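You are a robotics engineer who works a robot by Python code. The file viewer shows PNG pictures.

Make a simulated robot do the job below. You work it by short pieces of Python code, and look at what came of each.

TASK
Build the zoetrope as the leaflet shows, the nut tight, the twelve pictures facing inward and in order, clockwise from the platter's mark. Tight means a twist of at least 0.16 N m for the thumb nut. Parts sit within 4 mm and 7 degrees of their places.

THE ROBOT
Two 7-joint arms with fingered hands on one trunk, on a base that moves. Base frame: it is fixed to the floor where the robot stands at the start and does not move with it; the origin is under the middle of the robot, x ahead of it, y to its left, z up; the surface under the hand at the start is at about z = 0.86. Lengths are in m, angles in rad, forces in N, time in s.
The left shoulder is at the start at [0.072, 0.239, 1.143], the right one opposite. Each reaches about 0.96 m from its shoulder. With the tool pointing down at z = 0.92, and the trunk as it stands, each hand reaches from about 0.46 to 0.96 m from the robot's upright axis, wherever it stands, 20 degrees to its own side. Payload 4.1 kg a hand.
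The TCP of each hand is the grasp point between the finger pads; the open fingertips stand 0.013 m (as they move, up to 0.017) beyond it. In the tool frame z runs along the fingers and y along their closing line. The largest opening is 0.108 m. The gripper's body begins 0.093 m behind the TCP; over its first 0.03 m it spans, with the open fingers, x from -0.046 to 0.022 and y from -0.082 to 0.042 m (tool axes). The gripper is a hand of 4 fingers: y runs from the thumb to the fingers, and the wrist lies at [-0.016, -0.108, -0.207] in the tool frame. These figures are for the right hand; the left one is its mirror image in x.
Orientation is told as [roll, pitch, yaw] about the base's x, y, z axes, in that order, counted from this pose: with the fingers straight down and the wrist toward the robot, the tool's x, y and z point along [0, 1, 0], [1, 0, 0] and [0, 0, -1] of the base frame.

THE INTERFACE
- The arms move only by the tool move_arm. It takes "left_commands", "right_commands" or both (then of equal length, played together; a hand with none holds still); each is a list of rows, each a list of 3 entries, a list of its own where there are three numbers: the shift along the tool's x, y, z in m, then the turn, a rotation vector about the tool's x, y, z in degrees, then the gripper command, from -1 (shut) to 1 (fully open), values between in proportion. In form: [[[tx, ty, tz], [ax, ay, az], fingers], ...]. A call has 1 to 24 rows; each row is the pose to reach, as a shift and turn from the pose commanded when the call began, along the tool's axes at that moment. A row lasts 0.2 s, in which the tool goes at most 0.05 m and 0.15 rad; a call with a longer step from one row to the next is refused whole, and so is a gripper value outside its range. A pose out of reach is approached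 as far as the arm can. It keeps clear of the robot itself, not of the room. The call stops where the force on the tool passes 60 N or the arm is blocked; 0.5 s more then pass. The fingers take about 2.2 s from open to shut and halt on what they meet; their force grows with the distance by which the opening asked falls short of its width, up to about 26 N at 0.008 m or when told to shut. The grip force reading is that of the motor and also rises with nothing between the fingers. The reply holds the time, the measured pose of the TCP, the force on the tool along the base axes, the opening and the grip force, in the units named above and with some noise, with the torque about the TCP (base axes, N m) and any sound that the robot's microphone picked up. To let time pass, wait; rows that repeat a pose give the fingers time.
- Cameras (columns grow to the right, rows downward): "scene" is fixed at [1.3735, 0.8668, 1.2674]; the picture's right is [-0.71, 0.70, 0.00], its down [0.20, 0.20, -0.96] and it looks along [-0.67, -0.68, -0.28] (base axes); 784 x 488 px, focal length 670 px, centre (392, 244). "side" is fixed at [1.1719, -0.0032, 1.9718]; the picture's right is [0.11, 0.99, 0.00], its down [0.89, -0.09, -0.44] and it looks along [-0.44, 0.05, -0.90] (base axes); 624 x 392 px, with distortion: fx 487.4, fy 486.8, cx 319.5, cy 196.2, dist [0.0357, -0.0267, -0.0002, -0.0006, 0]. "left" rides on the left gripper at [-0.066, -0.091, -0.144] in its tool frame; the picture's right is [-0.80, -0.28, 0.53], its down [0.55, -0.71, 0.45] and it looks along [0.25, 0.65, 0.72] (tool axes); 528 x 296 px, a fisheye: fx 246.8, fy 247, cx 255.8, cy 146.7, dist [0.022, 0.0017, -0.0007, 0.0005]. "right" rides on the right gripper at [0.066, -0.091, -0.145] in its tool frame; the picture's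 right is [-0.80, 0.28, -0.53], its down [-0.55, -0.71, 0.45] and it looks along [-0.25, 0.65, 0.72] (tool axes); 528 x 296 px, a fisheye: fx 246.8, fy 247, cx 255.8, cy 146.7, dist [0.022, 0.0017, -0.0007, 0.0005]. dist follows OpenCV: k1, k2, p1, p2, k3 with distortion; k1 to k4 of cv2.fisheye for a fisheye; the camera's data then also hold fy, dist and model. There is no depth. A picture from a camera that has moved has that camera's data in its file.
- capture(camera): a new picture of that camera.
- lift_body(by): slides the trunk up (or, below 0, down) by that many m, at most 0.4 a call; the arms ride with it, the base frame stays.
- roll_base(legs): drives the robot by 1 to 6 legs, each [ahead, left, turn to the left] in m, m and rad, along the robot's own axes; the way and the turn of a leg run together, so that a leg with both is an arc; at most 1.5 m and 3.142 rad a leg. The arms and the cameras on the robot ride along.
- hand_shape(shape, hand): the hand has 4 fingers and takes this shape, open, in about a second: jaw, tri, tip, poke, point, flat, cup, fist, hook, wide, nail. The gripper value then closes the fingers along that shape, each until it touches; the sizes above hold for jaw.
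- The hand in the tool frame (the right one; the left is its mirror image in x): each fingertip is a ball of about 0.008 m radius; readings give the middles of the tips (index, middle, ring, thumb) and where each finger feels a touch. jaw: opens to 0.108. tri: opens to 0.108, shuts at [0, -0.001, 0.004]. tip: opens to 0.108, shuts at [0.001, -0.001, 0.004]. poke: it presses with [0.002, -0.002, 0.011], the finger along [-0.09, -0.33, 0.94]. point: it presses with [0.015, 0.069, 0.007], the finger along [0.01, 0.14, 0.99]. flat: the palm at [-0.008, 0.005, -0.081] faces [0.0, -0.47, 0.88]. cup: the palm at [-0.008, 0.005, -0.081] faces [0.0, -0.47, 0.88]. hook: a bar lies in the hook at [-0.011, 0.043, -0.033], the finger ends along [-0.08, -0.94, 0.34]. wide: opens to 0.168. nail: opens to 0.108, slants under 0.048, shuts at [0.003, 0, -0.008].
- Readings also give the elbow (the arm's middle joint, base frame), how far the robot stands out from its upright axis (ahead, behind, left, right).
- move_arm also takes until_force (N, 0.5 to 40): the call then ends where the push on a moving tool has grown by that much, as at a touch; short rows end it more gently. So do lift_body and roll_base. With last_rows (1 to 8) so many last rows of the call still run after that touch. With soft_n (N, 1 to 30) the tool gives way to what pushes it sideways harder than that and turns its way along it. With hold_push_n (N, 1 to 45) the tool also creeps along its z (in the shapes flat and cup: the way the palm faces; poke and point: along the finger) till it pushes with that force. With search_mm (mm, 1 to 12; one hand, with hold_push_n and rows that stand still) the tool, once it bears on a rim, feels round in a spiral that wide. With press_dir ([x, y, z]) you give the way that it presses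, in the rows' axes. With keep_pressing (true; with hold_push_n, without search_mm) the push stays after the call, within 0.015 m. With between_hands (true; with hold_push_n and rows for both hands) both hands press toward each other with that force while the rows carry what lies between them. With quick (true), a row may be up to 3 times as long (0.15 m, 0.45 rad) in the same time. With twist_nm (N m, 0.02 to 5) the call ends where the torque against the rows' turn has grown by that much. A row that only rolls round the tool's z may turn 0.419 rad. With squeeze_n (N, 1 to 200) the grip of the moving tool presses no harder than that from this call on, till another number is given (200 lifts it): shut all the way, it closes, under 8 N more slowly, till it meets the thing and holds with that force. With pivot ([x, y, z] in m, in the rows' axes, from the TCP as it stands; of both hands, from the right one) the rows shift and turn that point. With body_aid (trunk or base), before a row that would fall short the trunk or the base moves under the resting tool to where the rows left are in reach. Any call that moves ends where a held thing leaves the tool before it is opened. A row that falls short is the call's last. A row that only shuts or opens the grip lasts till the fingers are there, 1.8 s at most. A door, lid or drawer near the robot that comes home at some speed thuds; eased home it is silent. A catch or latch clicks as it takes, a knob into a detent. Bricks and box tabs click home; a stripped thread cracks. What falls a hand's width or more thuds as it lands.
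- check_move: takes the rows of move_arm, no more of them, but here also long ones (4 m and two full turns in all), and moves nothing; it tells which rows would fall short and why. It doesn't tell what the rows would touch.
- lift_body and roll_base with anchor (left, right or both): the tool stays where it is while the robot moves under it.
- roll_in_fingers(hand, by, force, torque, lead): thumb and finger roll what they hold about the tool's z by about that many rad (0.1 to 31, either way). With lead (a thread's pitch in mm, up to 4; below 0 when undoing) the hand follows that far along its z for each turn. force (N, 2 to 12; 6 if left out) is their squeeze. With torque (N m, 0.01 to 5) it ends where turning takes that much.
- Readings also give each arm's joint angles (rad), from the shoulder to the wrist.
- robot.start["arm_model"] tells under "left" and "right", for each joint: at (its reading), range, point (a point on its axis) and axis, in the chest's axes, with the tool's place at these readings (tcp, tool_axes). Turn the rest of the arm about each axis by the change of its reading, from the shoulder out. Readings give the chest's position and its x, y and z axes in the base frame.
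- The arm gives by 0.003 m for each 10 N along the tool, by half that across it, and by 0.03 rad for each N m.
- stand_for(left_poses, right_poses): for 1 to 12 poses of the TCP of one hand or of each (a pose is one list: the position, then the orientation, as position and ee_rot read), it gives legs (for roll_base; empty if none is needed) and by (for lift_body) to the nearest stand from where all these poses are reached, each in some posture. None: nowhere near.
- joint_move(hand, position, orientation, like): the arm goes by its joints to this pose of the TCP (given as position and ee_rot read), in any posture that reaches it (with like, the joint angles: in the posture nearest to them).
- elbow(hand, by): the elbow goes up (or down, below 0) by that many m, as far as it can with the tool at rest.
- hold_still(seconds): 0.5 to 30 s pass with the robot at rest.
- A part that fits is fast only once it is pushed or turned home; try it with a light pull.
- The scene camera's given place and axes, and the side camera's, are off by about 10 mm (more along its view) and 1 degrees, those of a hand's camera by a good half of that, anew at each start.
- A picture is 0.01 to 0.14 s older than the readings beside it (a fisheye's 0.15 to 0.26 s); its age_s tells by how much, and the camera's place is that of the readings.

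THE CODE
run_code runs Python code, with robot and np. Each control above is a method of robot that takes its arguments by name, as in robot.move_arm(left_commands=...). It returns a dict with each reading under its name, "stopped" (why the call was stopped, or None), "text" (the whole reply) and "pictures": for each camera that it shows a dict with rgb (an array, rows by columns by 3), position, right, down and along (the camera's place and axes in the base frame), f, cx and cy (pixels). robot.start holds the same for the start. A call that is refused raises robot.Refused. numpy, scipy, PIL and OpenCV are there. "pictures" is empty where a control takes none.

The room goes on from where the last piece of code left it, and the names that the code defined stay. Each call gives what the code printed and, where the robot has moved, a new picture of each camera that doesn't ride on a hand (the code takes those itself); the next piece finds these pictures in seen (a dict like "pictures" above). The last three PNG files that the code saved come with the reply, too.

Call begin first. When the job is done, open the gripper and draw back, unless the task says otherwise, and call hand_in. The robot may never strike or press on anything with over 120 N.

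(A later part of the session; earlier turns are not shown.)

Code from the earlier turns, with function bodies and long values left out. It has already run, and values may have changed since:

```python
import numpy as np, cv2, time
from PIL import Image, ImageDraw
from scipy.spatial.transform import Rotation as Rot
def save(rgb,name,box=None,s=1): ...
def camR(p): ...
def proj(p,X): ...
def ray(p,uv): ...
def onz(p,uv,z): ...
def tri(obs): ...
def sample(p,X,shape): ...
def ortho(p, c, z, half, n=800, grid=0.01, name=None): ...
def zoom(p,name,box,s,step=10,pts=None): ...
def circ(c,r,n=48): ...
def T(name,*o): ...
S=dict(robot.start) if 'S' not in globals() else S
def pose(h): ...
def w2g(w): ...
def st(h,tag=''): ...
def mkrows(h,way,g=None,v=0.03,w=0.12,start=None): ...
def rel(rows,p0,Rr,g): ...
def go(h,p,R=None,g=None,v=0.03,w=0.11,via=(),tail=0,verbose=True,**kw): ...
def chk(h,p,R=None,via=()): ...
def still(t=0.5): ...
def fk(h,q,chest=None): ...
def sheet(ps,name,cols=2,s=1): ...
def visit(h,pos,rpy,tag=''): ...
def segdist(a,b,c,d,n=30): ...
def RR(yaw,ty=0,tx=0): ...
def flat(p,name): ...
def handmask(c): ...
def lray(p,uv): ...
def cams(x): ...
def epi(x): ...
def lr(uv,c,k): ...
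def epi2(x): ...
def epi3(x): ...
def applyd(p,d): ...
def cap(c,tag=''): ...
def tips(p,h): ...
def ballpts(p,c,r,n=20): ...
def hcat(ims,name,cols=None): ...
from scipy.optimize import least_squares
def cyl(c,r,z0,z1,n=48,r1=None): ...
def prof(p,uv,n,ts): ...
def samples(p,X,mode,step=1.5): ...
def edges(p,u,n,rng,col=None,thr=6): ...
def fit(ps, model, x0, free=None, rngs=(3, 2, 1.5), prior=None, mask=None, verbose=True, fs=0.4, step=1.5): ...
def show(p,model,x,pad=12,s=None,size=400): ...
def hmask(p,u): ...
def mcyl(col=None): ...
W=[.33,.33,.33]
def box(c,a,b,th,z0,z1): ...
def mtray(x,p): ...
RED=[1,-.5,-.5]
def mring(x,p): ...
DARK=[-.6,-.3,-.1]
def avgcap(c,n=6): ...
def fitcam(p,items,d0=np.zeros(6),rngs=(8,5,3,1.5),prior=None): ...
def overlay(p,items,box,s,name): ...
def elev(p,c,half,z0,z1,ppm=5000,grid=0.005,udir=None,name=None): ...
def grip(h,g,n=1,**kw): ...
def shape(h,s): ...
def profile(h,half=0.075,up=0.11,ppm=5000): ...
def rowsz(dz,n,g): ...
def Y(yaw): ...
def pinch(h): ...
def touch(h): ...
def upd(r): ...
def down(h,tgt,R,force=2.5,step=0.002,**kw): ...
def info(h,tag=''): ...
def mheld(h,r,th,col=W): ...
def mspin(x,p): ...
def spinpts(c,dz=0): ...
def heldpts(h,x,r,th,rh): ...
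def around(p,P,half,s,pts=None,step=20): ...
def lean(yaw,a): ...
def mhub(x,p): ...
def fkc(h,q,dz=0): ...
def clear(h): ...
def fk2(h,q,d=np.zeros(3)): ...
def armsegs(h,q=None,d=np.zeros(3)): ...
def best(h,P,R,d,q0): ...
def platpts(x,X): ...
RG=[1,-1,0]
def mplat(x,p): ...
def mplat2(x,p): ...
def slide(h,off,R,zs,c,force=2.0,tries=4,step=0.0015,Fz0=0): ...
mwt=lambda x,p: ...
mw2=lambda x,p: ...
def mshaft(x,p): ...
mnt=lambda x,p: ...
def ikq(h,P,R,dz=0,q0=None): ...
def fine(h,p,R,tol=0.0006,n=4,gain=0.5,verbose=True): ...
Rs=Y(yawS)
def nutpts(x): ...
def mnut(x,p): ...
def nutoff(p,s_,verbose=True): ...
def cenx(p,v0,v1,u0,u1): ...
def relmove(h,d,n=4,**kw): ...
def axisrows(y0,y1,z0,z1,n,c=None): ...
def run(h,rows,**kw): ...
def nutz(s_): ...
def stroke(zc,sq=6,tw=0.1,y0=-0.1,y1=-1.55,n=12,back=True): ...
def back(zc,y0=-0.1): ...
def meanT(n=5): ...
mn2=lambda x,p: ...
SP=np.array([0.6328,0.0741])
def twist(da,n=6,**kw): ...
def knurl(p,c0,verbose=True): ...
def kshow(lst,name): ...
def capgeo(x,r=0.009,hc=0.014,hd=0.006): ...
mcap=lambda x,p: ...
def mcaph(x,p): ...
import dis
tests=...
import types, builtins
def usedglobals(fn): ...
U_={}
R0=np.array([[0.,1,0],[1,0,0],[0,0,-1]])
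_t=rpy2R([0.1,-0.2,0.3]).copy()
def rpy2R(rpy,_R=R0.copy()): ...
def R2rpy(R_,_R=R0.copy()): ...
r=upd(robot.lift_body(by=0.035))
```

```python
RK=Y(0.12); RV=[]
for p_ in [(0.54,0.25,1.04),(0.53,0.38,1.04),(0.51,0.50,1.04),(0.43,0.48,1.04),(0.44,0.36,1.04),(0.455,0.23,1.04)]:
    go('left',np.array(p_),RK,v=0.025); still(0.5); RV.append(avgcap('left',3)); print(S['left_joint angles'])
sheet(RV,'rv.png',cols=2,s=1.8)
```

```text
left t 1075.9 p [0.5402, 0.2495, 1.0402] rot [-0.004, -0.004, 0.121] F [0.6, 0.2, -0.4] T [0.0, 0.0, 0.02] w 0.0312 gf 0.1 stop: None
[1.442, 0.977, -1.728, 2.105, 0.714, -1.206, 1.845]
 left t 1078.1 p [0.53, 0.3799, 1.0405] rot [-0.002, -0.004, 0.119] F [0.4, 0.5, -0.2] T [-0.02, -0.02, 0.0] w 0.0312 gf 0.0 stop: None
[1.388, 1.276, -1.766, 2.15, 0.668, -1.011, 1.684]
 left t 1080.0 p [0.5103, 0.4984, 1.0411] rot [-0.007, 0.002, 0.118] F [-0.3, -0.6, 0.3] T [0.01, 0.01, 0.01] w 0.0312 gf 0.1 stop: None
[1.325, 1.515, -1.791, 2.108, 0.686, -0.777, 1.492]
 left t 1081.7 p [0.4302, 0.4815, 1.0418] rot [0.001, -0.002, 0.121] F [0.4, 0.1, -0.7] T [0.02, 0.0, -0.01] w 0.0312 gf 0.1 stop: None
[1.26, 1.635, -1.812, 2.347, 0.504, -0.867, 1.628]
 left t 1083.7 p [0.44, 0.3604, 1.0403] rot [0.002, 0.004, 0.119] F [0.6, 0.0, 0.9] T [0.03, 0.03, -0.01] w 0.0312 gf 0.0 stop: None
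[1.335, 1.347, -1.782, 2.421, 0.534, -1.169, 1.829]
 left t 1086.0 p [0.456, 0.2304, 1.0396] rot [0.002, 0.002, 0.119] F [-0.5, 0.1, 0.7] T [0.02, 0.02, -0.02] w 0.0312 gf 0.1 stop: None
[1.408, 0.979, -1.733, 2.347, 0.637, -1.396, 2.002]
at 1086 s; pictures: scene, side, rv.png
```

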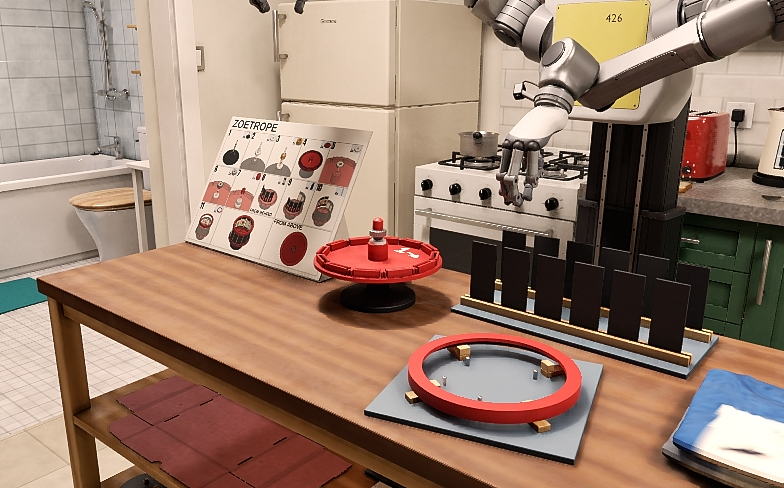

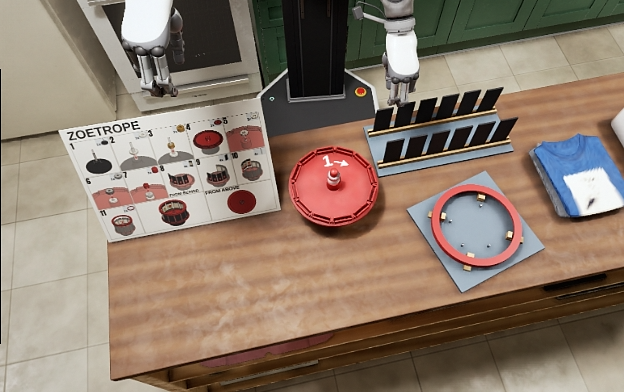

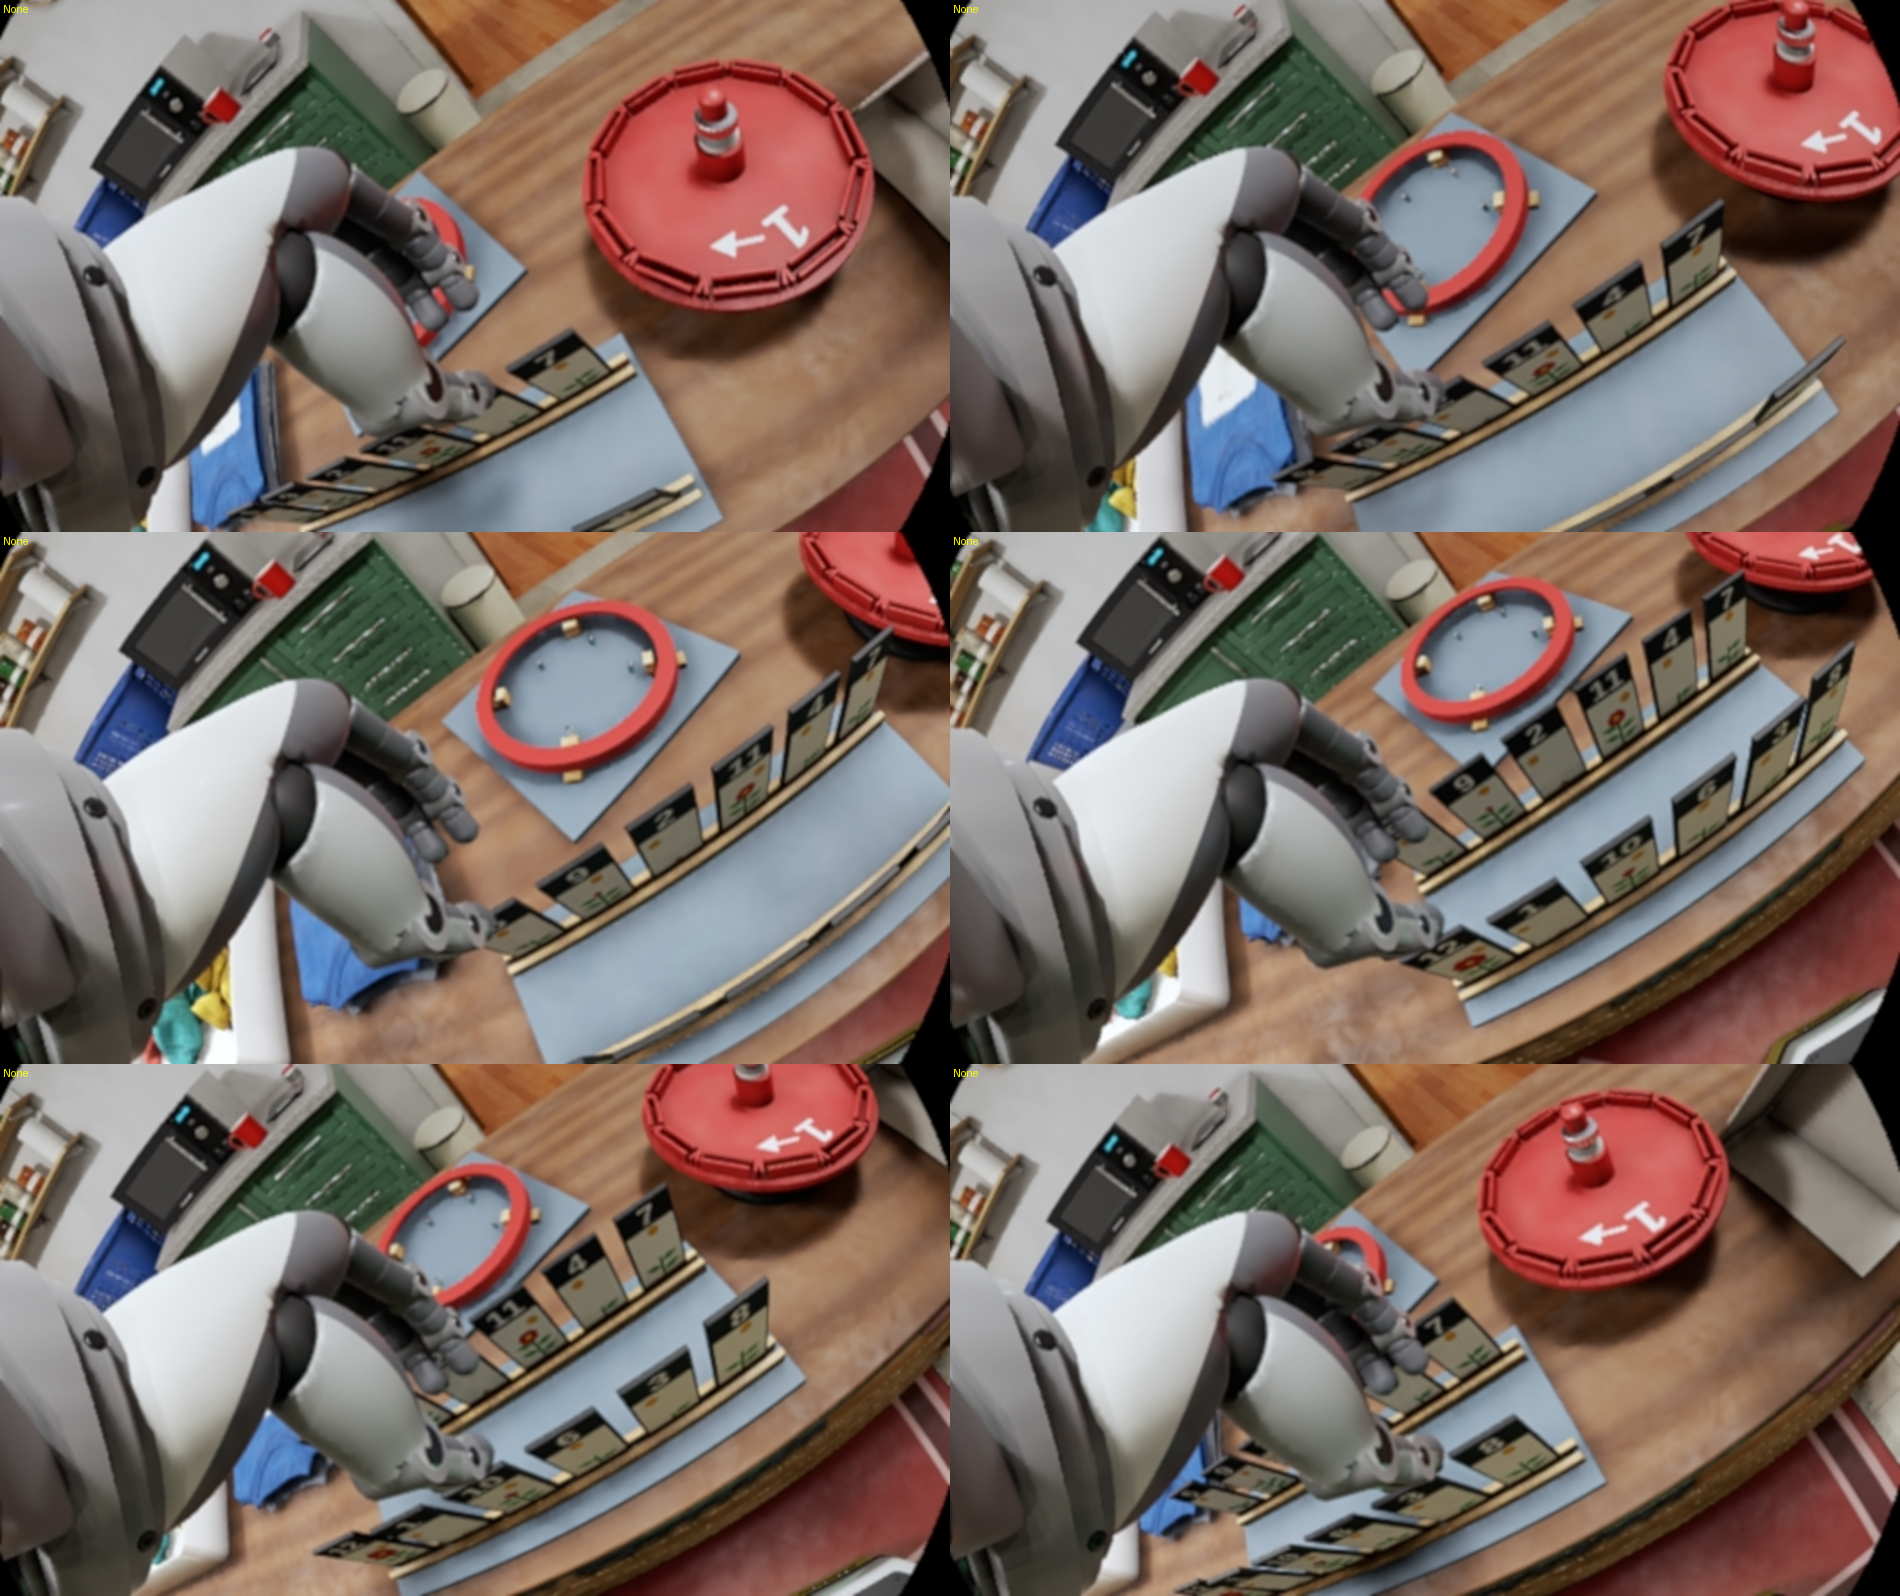

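```python
print(RED,RG,DARK,W)
ims=[ortho(p_,(0.49,0.37),0.977,0.2,n=640,grid=0.02) for p_ in RV]
hcat(ims,'o.png',cols=3)
```

```text
[1, -0.5, -0.5] [1, -1, 0] [-0.6, -0.3, -0.1] [0.33, 0.33, 0.33]
at 1086 s; pictures: o.png
```

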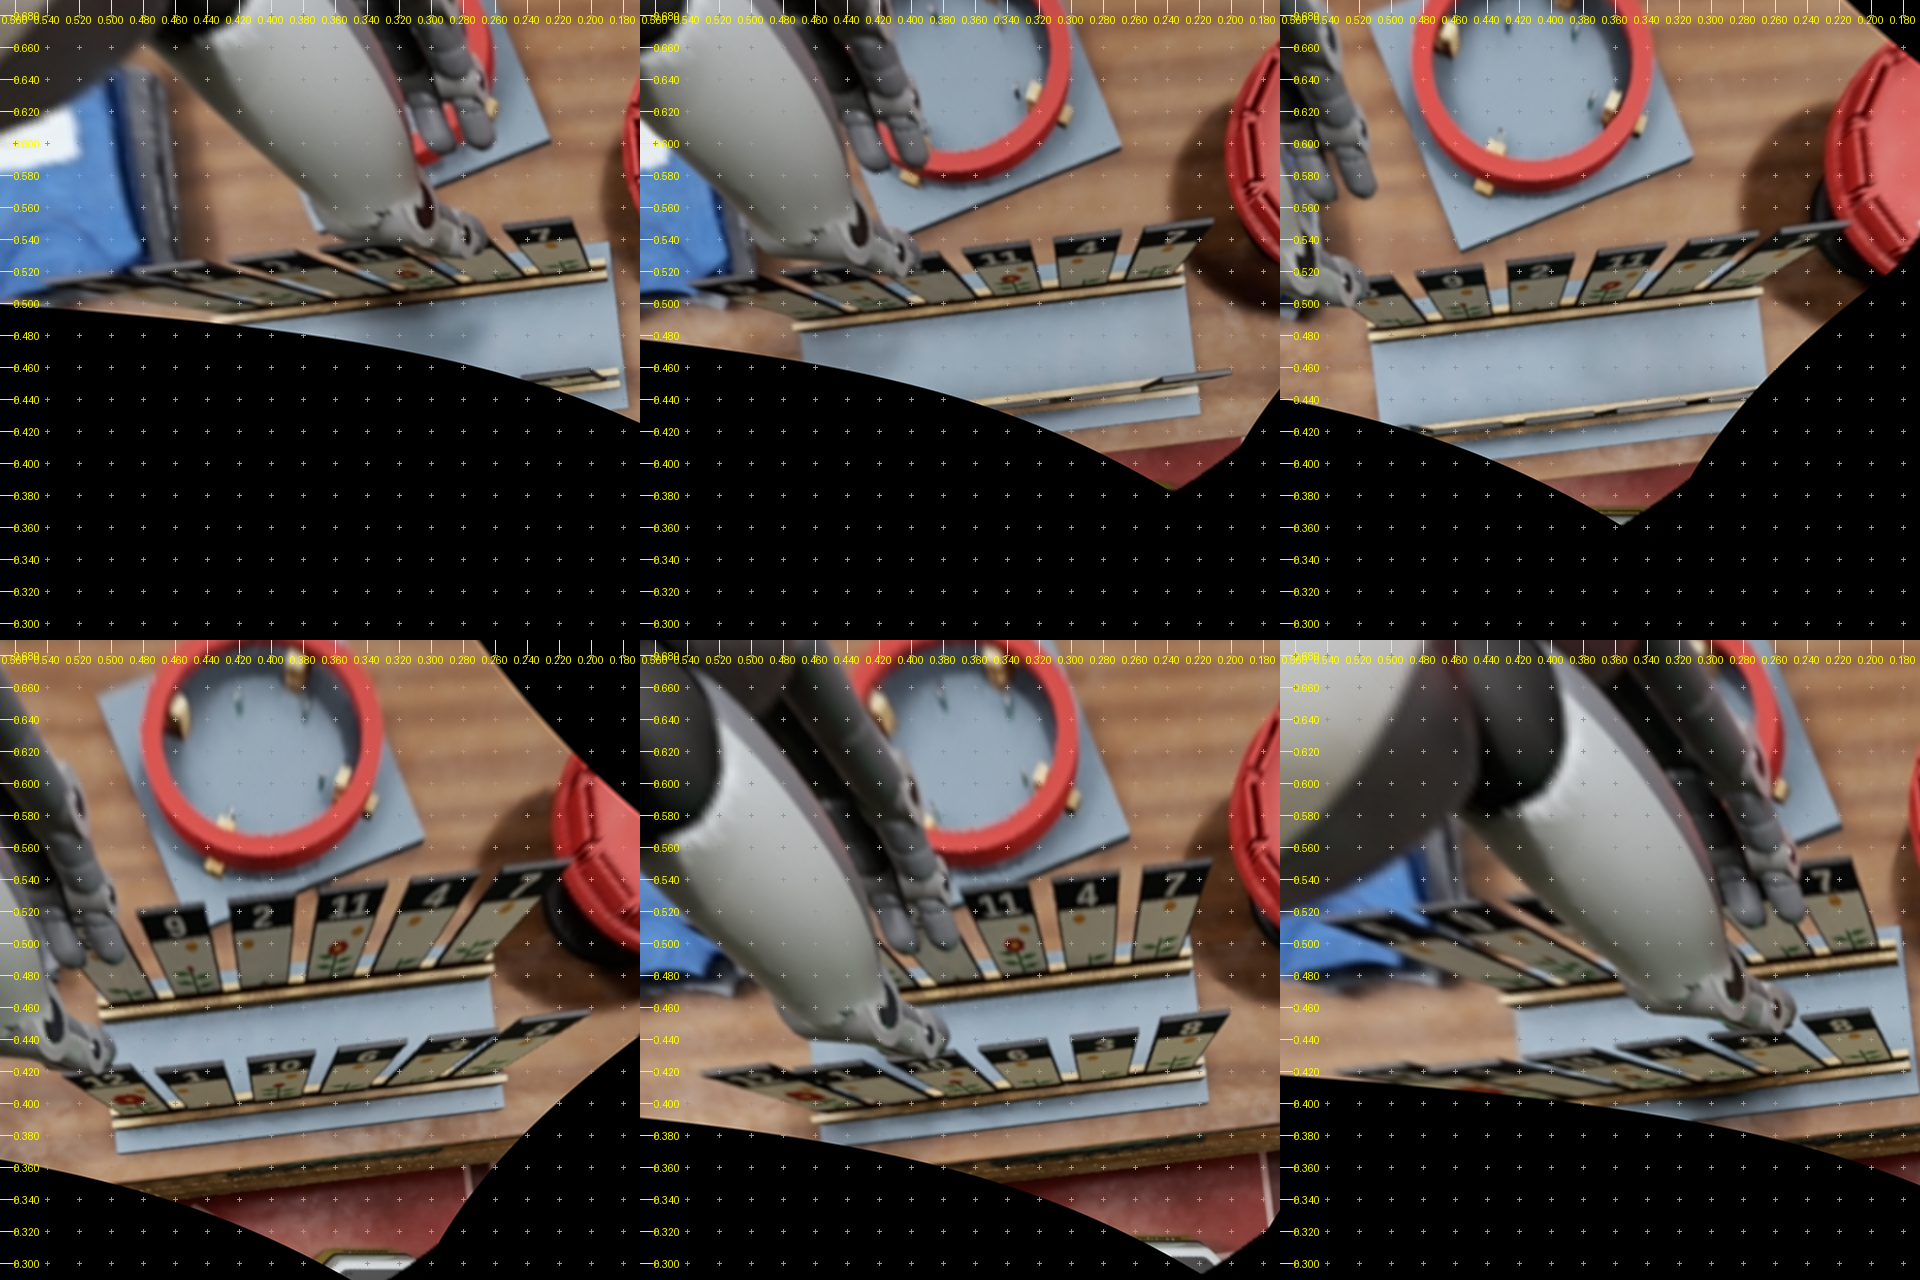

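```python
from scipy.ndimage import map_coordinates, gaussian_filter1d, binary_dilation, binary_opening, binary_closing, label as ndlabel
import cv2
def constmask(ps,thr=14):
    a_=np.array([cv2.GaussianBlur(p['rgb'].astype(np.float32),(0,0),1) for p in ps])
    ch=a_.max(-1)-a_.min(-1)
    m=(a_.std(0).max(-1)<thr)&(ch.max(0)<28)
    m=binary_opening(m,iterations=1); lb,n=ndlabel(m); m=lb==lb[200,60]
    return binary_dilation(binary_closing(m,iterations=3)|m,iterations=4)
MTRI=constmask(RV)
def panR(x):  # columns: back normal (away from picture), width, up
    return Rot.from_euler('ZYX',[x[3],x[4],x[5]]).as_matrix()
PH=0.110
def pancorners(x):
    c=np.array([[i*x[7]/2,j*x[6]/2,k] for i in(-1,1) for j in(-1,1) for k in(-(x[8] if len(x)>8 else PH),0)])
    return c@panR(x).T+x[:3]
_E=[(a,b) for a in range(8) for b in range(a+1,8) if bin(a^b).count('1')==1]
def silh(Cn,cam):
    cen=Cn.mean(0); vis={}
    for bit in(1,2,4):
        for s in(0,bit):
            fc=Cn[[i for i in range(8) if i&bit==s]].mean(0); vis[bit,s]=(fc-cen)@(cam-fc)>0
    out=[]
    for a,b in _E:
        fs=[(bit,a&bit) for bit in(1,2,4) if bit!=a^b]
        if vis[fs[0]]!=vis[fs[1]]: out.append((a,b))
    return out
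def edgesearch(p,u,n,rng,col,thr=5):
    key='_f%s'%str(col)
    if key not in p: p[key]=p['rgb'].astype(np.float32)@np.array(col,np.float32)
    im=p[key]; s=np.arange(-rng-2,rng+2.01,0.25); t=np.stack([-n[:,1],n[:,0]],1)
    pr=0
    for k in(-0.7,0,0.7):
        q=u[:,None]+s[None,:,None]*n[:,None]+k*t[:,None]; pr=pr+map_coordinates(im,[q[...,1]-PXO,q[...,0]-PXO],order=1,mode='nearest')/3
    g=-gaussian_filter1d(pr,2.0,axis=1,order=1)*4
    gw=g*np.exp(-0.5*(s/(1.2*rng))**2); pk=np.zeros_like(g,bool); pk[:,1:-1]=(g[:,1:-1]>g[:,:-2])&(g[:,1:-1]>=g[:,2:]); pk&=np.abs(s)<=rng
    i=np.argmax(np.where(pk,gw,-1e9),1); ii=np.clip(i,1,len(s)-2); r_=np.arange(len(u))
    a,b,c=g[r_,ii-1],g[r_,ii],g[r_,ii+1]; d=s[ii]+0.25*0.5*(a-c)/np.minimum(a-2*b+c,-1e-6)
    return d,pk[r_,i]&(b>thr),b
PXO=0.0
def boxfit(ps,corn,x0,sig,rngs=(4,2.5,1.5,1.2),keep=None,mask=None,col=(-.33,-.33,-.33),verbose=False,step=1.5,fs=0.3):
    x0=np.array(x0,float); x=x0.copy(); sig=np.array(sig,float); fr=np.where(sig>0)[0]
    for rng in rngs:
        ob=[]
        for p in ps:
            Cn=corn(x,p); A=[];B=[];Tt=[]
            for a,b in silh(Cn,np.array(p['position'])):
                L=np.linalg.norm(np.diff(proj(p,Cn[[a,b]]),axis=0)); m=int(L/step)
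                if m<3: continue
                t=np.linspace(1.5/L,1-1.5/L,m); A+=[a]*m; B+=[b]*m; Tt+=list(t)
            if not A: continue
            A,B,Tt=np.array(A),np.array(B),np.array(Tt)[:,None]; X=Cn[A]*(1-Tt)+Cn[B]*Tt
            u=proj(p,X); tg=proj(p,X+(Cn[B]-Cn[A])*1e-3)-u; tg/=np.linalg.norm(tg,axis=1)[:,None]; n=np.stack([-tg[:,1],tg[:,0]],1)
            n*=np.sign(((u-proj(p,Cn.mean(0)))*n).sum(1))[:,None]
            Hh,Ww=p['rgb'].shape[:2]; ok=(u[:,0]>4)&(u[:,0]<Ww-4)&(u[:,1]>4)&(u[:,1]<Hh-4)
            if keep: ok&=keep(X,p,Tt[:,0],A,B)
            if mask is not None and p['cam']=='left': ok&=~mask[np.clip(u[:,1].astype(int),0,Hh-1),np.clip(u[:,0].astype(int),0,Ww-1)]
            if ok.sum()<3: continue
            d,g,w=edgesearch(p,u[ok],n[ok],rng,col); j=np.where(ok)[0][g]
            if len(j): ob.append((p,A[j],B[j],Tt[j],u[j]+d[g,None]*n[j],n[j],np.clip(w[g]/15,0.3,1)))
        def res(z):
            y=x.copy(); y[fr]=z; o=[]
            for p,A,B,Tt,e,n,w in ob:
                Cn=corn(y,p); o.append(((proj(p,Cn[A]*(1-Tt)+Cn[B]*Tt)-e)*n).sum(1)*w)
            o=np.concatenate(o); o=np.sign(o)*fs*np.sqrt(np.log1p((o/fs)**2))
            return np.r_[o,(z-x0[fr])/sig[fr]*0.6]
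        sol=least_squares(res,x[fr],x_scale=sig[fr]); x[fr]=sol.x
    boxfit.ob=ob; boxfit.n=sum(len(o[1]) for o in ob); boxfit.med=float(np.median(np.abs(sol.fun[:boxfit.n])))
    return x
def boxshow(p,Cn,pad=12,size=420,ob=None):
    pts=np.concatenate([np.linspace(Cn[a],Cn[b],25) for a,b in silh(Cn,np.array(p['position']))]); u=proj(p,pts)
    lo=np.floor(u.min(0)-pad).astype(int); hi=np.ceil(u.max(0)+pad).astype(int); s=size/max(hi-lo)
    M=np.array([[s,0,-(lo[0]+PXO)*s+0],[0,s,-(lo[1]+PXO)*s+0]]); M[:,2]+=PXO*2*s
    im=cv2.warpAffine(p['rgb'],M,(size,size),flags=cv2.INTER_CUBIC); im=Image.fromarray(im); dr=ImageDraw.Draw(im)
    for q in (u-lo)*s: dr.ellipse([q[0]-1,q[1]-1,q[0]+1,q[1]+1],fill=(0,255,0))
    return im
dis.dis(sample) if False else None
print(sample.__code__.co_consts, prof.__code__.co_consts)
ORDF=[7,4,11,2,9,5]; ORDN=[8,3,6,10,1,12]
PAN={}
ev=np.array([-np.sin(0.12),np.cos(0.12)])
for i,k_ in enumerate(ORDF): PAN[k_]=np.r_[np.array([0.5495,0.2335])+ev*0.0575*i,0.977,0.12,0,0,0.043,0.003]
for i,k_ in enumerate(ORDN): PAN[k_]=np.r_[np.array([0.4550,0.2225])+ev*0.0575*i,0.977,0.12,0,0,0.043,0.003]
ims=[]
for k_ in sorted(PAN):
    x_=boxfit(RV,lambda x,p:pancorners(x),PAN[k_],[.004,.004,.002,.02,.03,.005,.002,.001],keep=lambda X,p,*a:X[:,2]>0.895,mask=MTRI)
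    PAN[k_]=x_; print(k_,np.round(x_,4),boxfit.n,round(boxfit.med,2))
    pb=max(boxfit.ob,key=lambda o:len(o[1]))[0]; ims.append(boxshow(pb,pancorners(x_)))
hcat(ims,'o.png',cols=4)
Image.fromarray((RV[2]['rgb']*(1-0.6*MTRI[...,None])).astype(np.uint8)).save('m.png')
```

```text
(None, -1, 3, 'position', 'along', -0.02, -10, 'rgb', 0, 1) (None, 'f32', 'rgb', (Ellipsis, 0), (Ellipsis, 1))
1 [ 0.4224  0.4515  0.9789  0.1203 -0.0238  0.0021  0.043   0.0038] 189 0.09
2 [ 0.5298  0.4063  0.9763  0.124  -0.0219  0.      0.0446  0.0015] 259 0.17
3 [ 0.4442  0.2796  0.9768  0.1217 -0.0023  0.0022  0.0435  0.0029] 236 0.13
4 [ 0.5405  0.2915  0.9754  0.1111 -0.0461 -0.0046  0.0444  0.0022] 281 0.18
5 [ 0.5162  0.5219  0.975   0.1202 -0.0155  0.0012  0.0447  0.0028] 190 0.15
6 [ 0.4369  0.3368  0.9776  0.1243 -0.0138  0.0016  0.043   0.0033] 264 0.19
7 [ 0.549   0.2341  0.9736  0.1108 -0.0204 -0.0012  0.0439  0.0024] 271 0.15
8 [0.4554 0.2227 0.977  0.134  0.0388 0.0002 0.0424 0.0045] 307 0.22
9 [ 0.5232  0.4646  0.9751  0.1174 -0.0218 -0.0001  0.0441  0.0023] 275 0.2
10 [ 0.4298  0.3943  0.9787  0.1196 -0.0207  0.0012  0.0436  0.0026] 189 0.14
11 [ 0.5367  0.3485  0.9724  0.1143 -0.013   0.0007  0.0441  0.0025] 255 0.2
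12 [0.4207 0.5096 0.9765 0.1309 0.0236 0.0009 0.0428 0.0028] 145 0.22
at 1086 s; pictures: o.png, m.png
```

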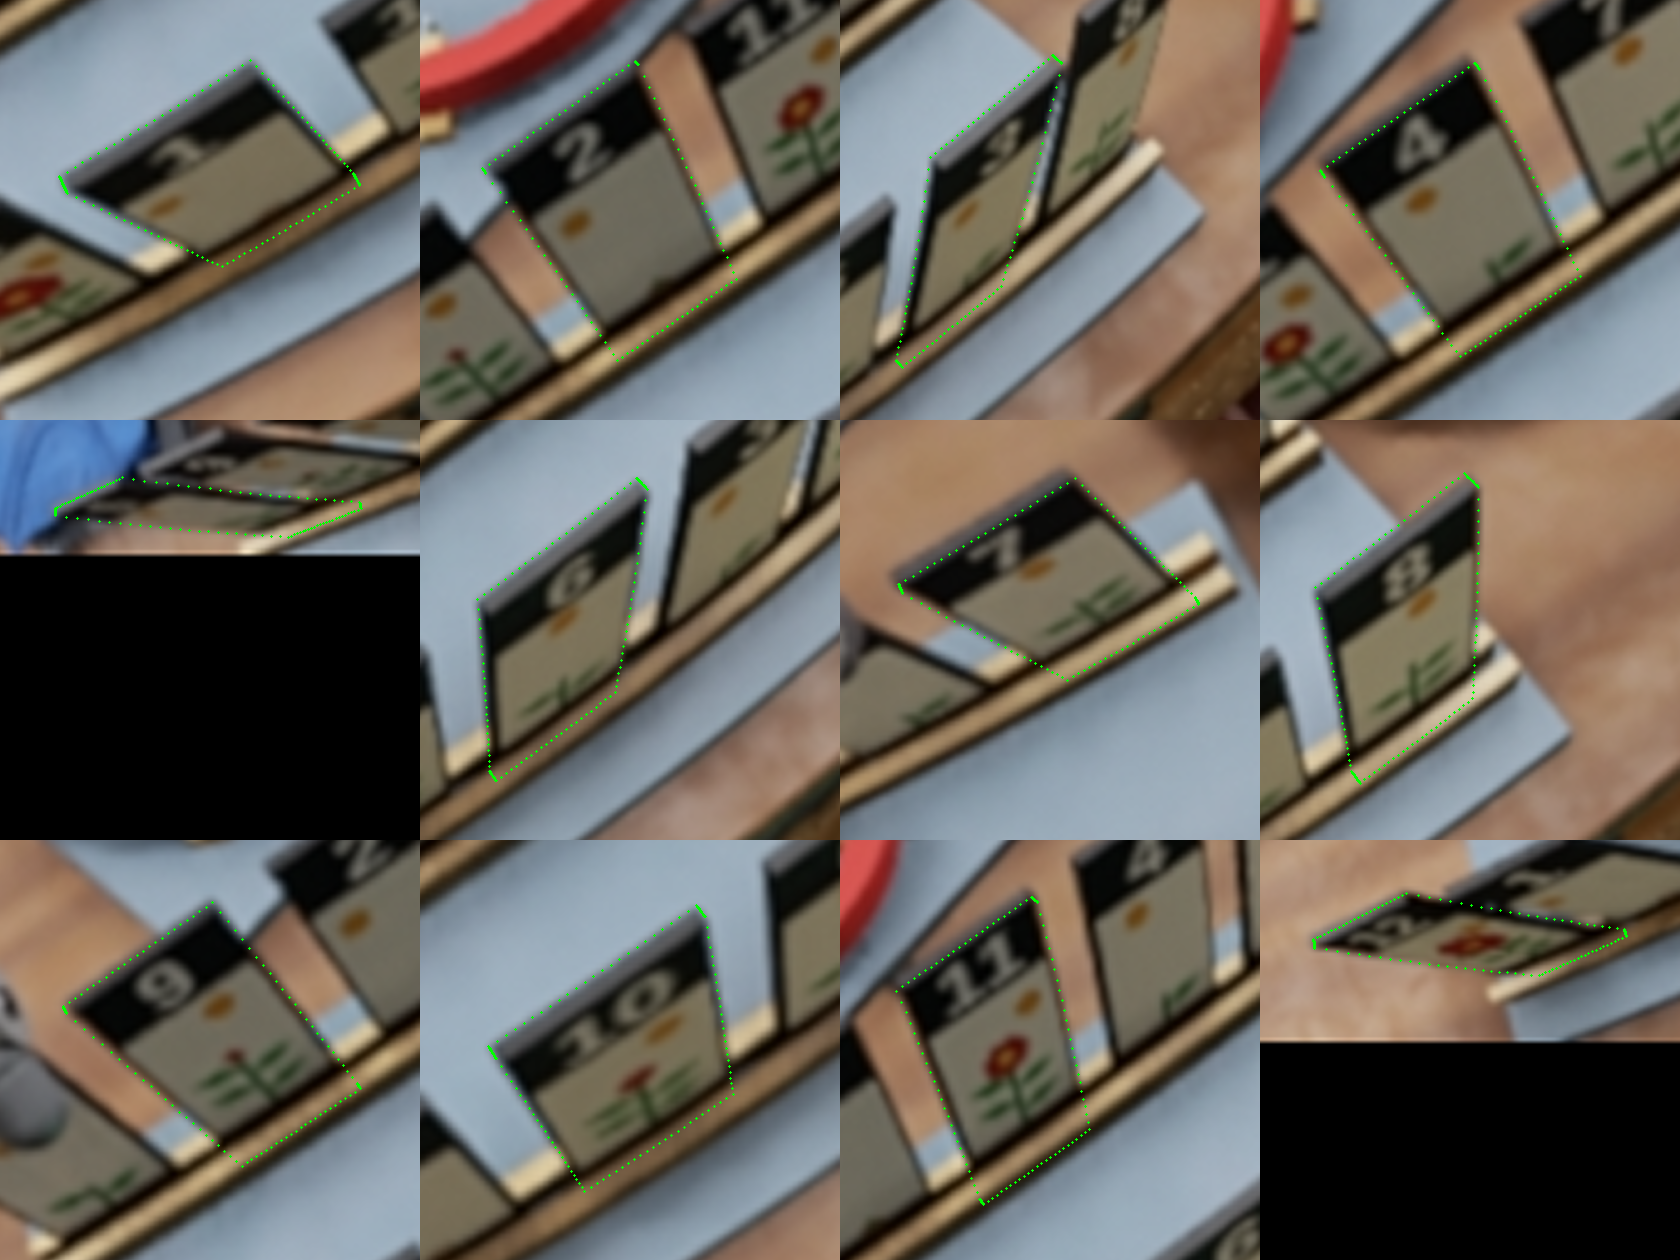

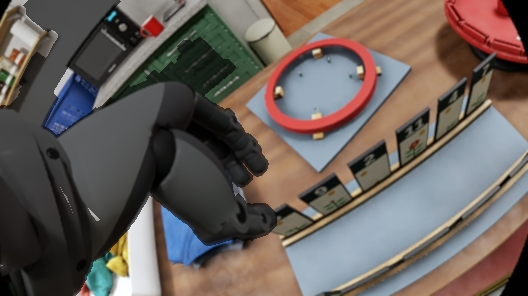

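```python
SV=[]
go('left',np.array([0.60,0.16,1.09]),Y(0.1),v=0.03,via=[(np.array([0.47,0.23,1.09]),RK)])
for p_,yw in [((0.727,0.09,1.06),0.12),((0.727,0.09,0.985),0.12),((0.70,0.20,0.975),0.12),((0.63,0.22,0.975),0.12)]:
    Pn,_=pose('left')
    go('left',np.array(p_),Y(yw),v=0.02); still(0.5); SV.append(avgcap('left',4)); print(S['left_joint angles'],clear('left'))
sheet(SV,'rv.png',cols=2,s=1.8)
hcat([ortho(p_,SP,0.944,0.12,n=900,grid=0.02) for p_ in SV],'o.png',cols=2)
```

```text
left t 1089.0 p [0.6008, 0.1584, 1.0893] rot [-0.003, -0.006, 0.105] F [0.3, 0.0, -0.4] T [0.03, 0.05, -0.02] w 0.0312 gf 0.1 stop: None
 left t 1091.2 p [0.7266, 0.0908, 1.0583] rot [0.003, 0.004, 0.119] F [-0.3, -0.2, -0.6] T [0.01, -0.04, 0.01] w 0.0312 gf 0.0 stop: None
[1.553, 0.372, -1.648, 1.126, 1.077, -1.052, 1.429] [0.473 0.473 0.199 0.199 0.249]
 left t 1093.1 p [0.7269, 0.0892, 0.985] rot [0.003, -0.002, 0.118] F [-0.4, -0.3, 0.8] T [0.02, 0.0, 0.04] w 0.0312 gf 0.0 stop: None
[1.459, 0.302, -1.698, 1.031, 1.005, -0.967, 1.468] [0.442 0.442 0.17  0.17  0.215]
 left t 1095.3 p [0.6976, 0.2008, 0.9752] rot [-0.006, -0.002, 0.119] F [0.2, -0.2, 0.2] T [0.0, -0.01, 0.02] w 0.0312 gf 0.1 stop: None
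[1.393, 0.602, -1.714, 1.372, 0.86, -0.944, 1.566] [0.557 0.557 0.276 0.276 0.298]
 left t 1097.0 p [0.6323, 0.2196, 0.9758] rot [-0.005, -0.003, 0.12] F [-0.3, 0.3, -0.1] T [-0.02, -0.01, 0.0] w 0.0312 gf 0.0 stop: None
[1.361, 0.749, -1.716, 1.677, 0.728, -1.047, 1.719] [0.609 0.613 0.304 0.302 0.304]
at 1097 s; pictures: scene, side, rv.png, o.png
```

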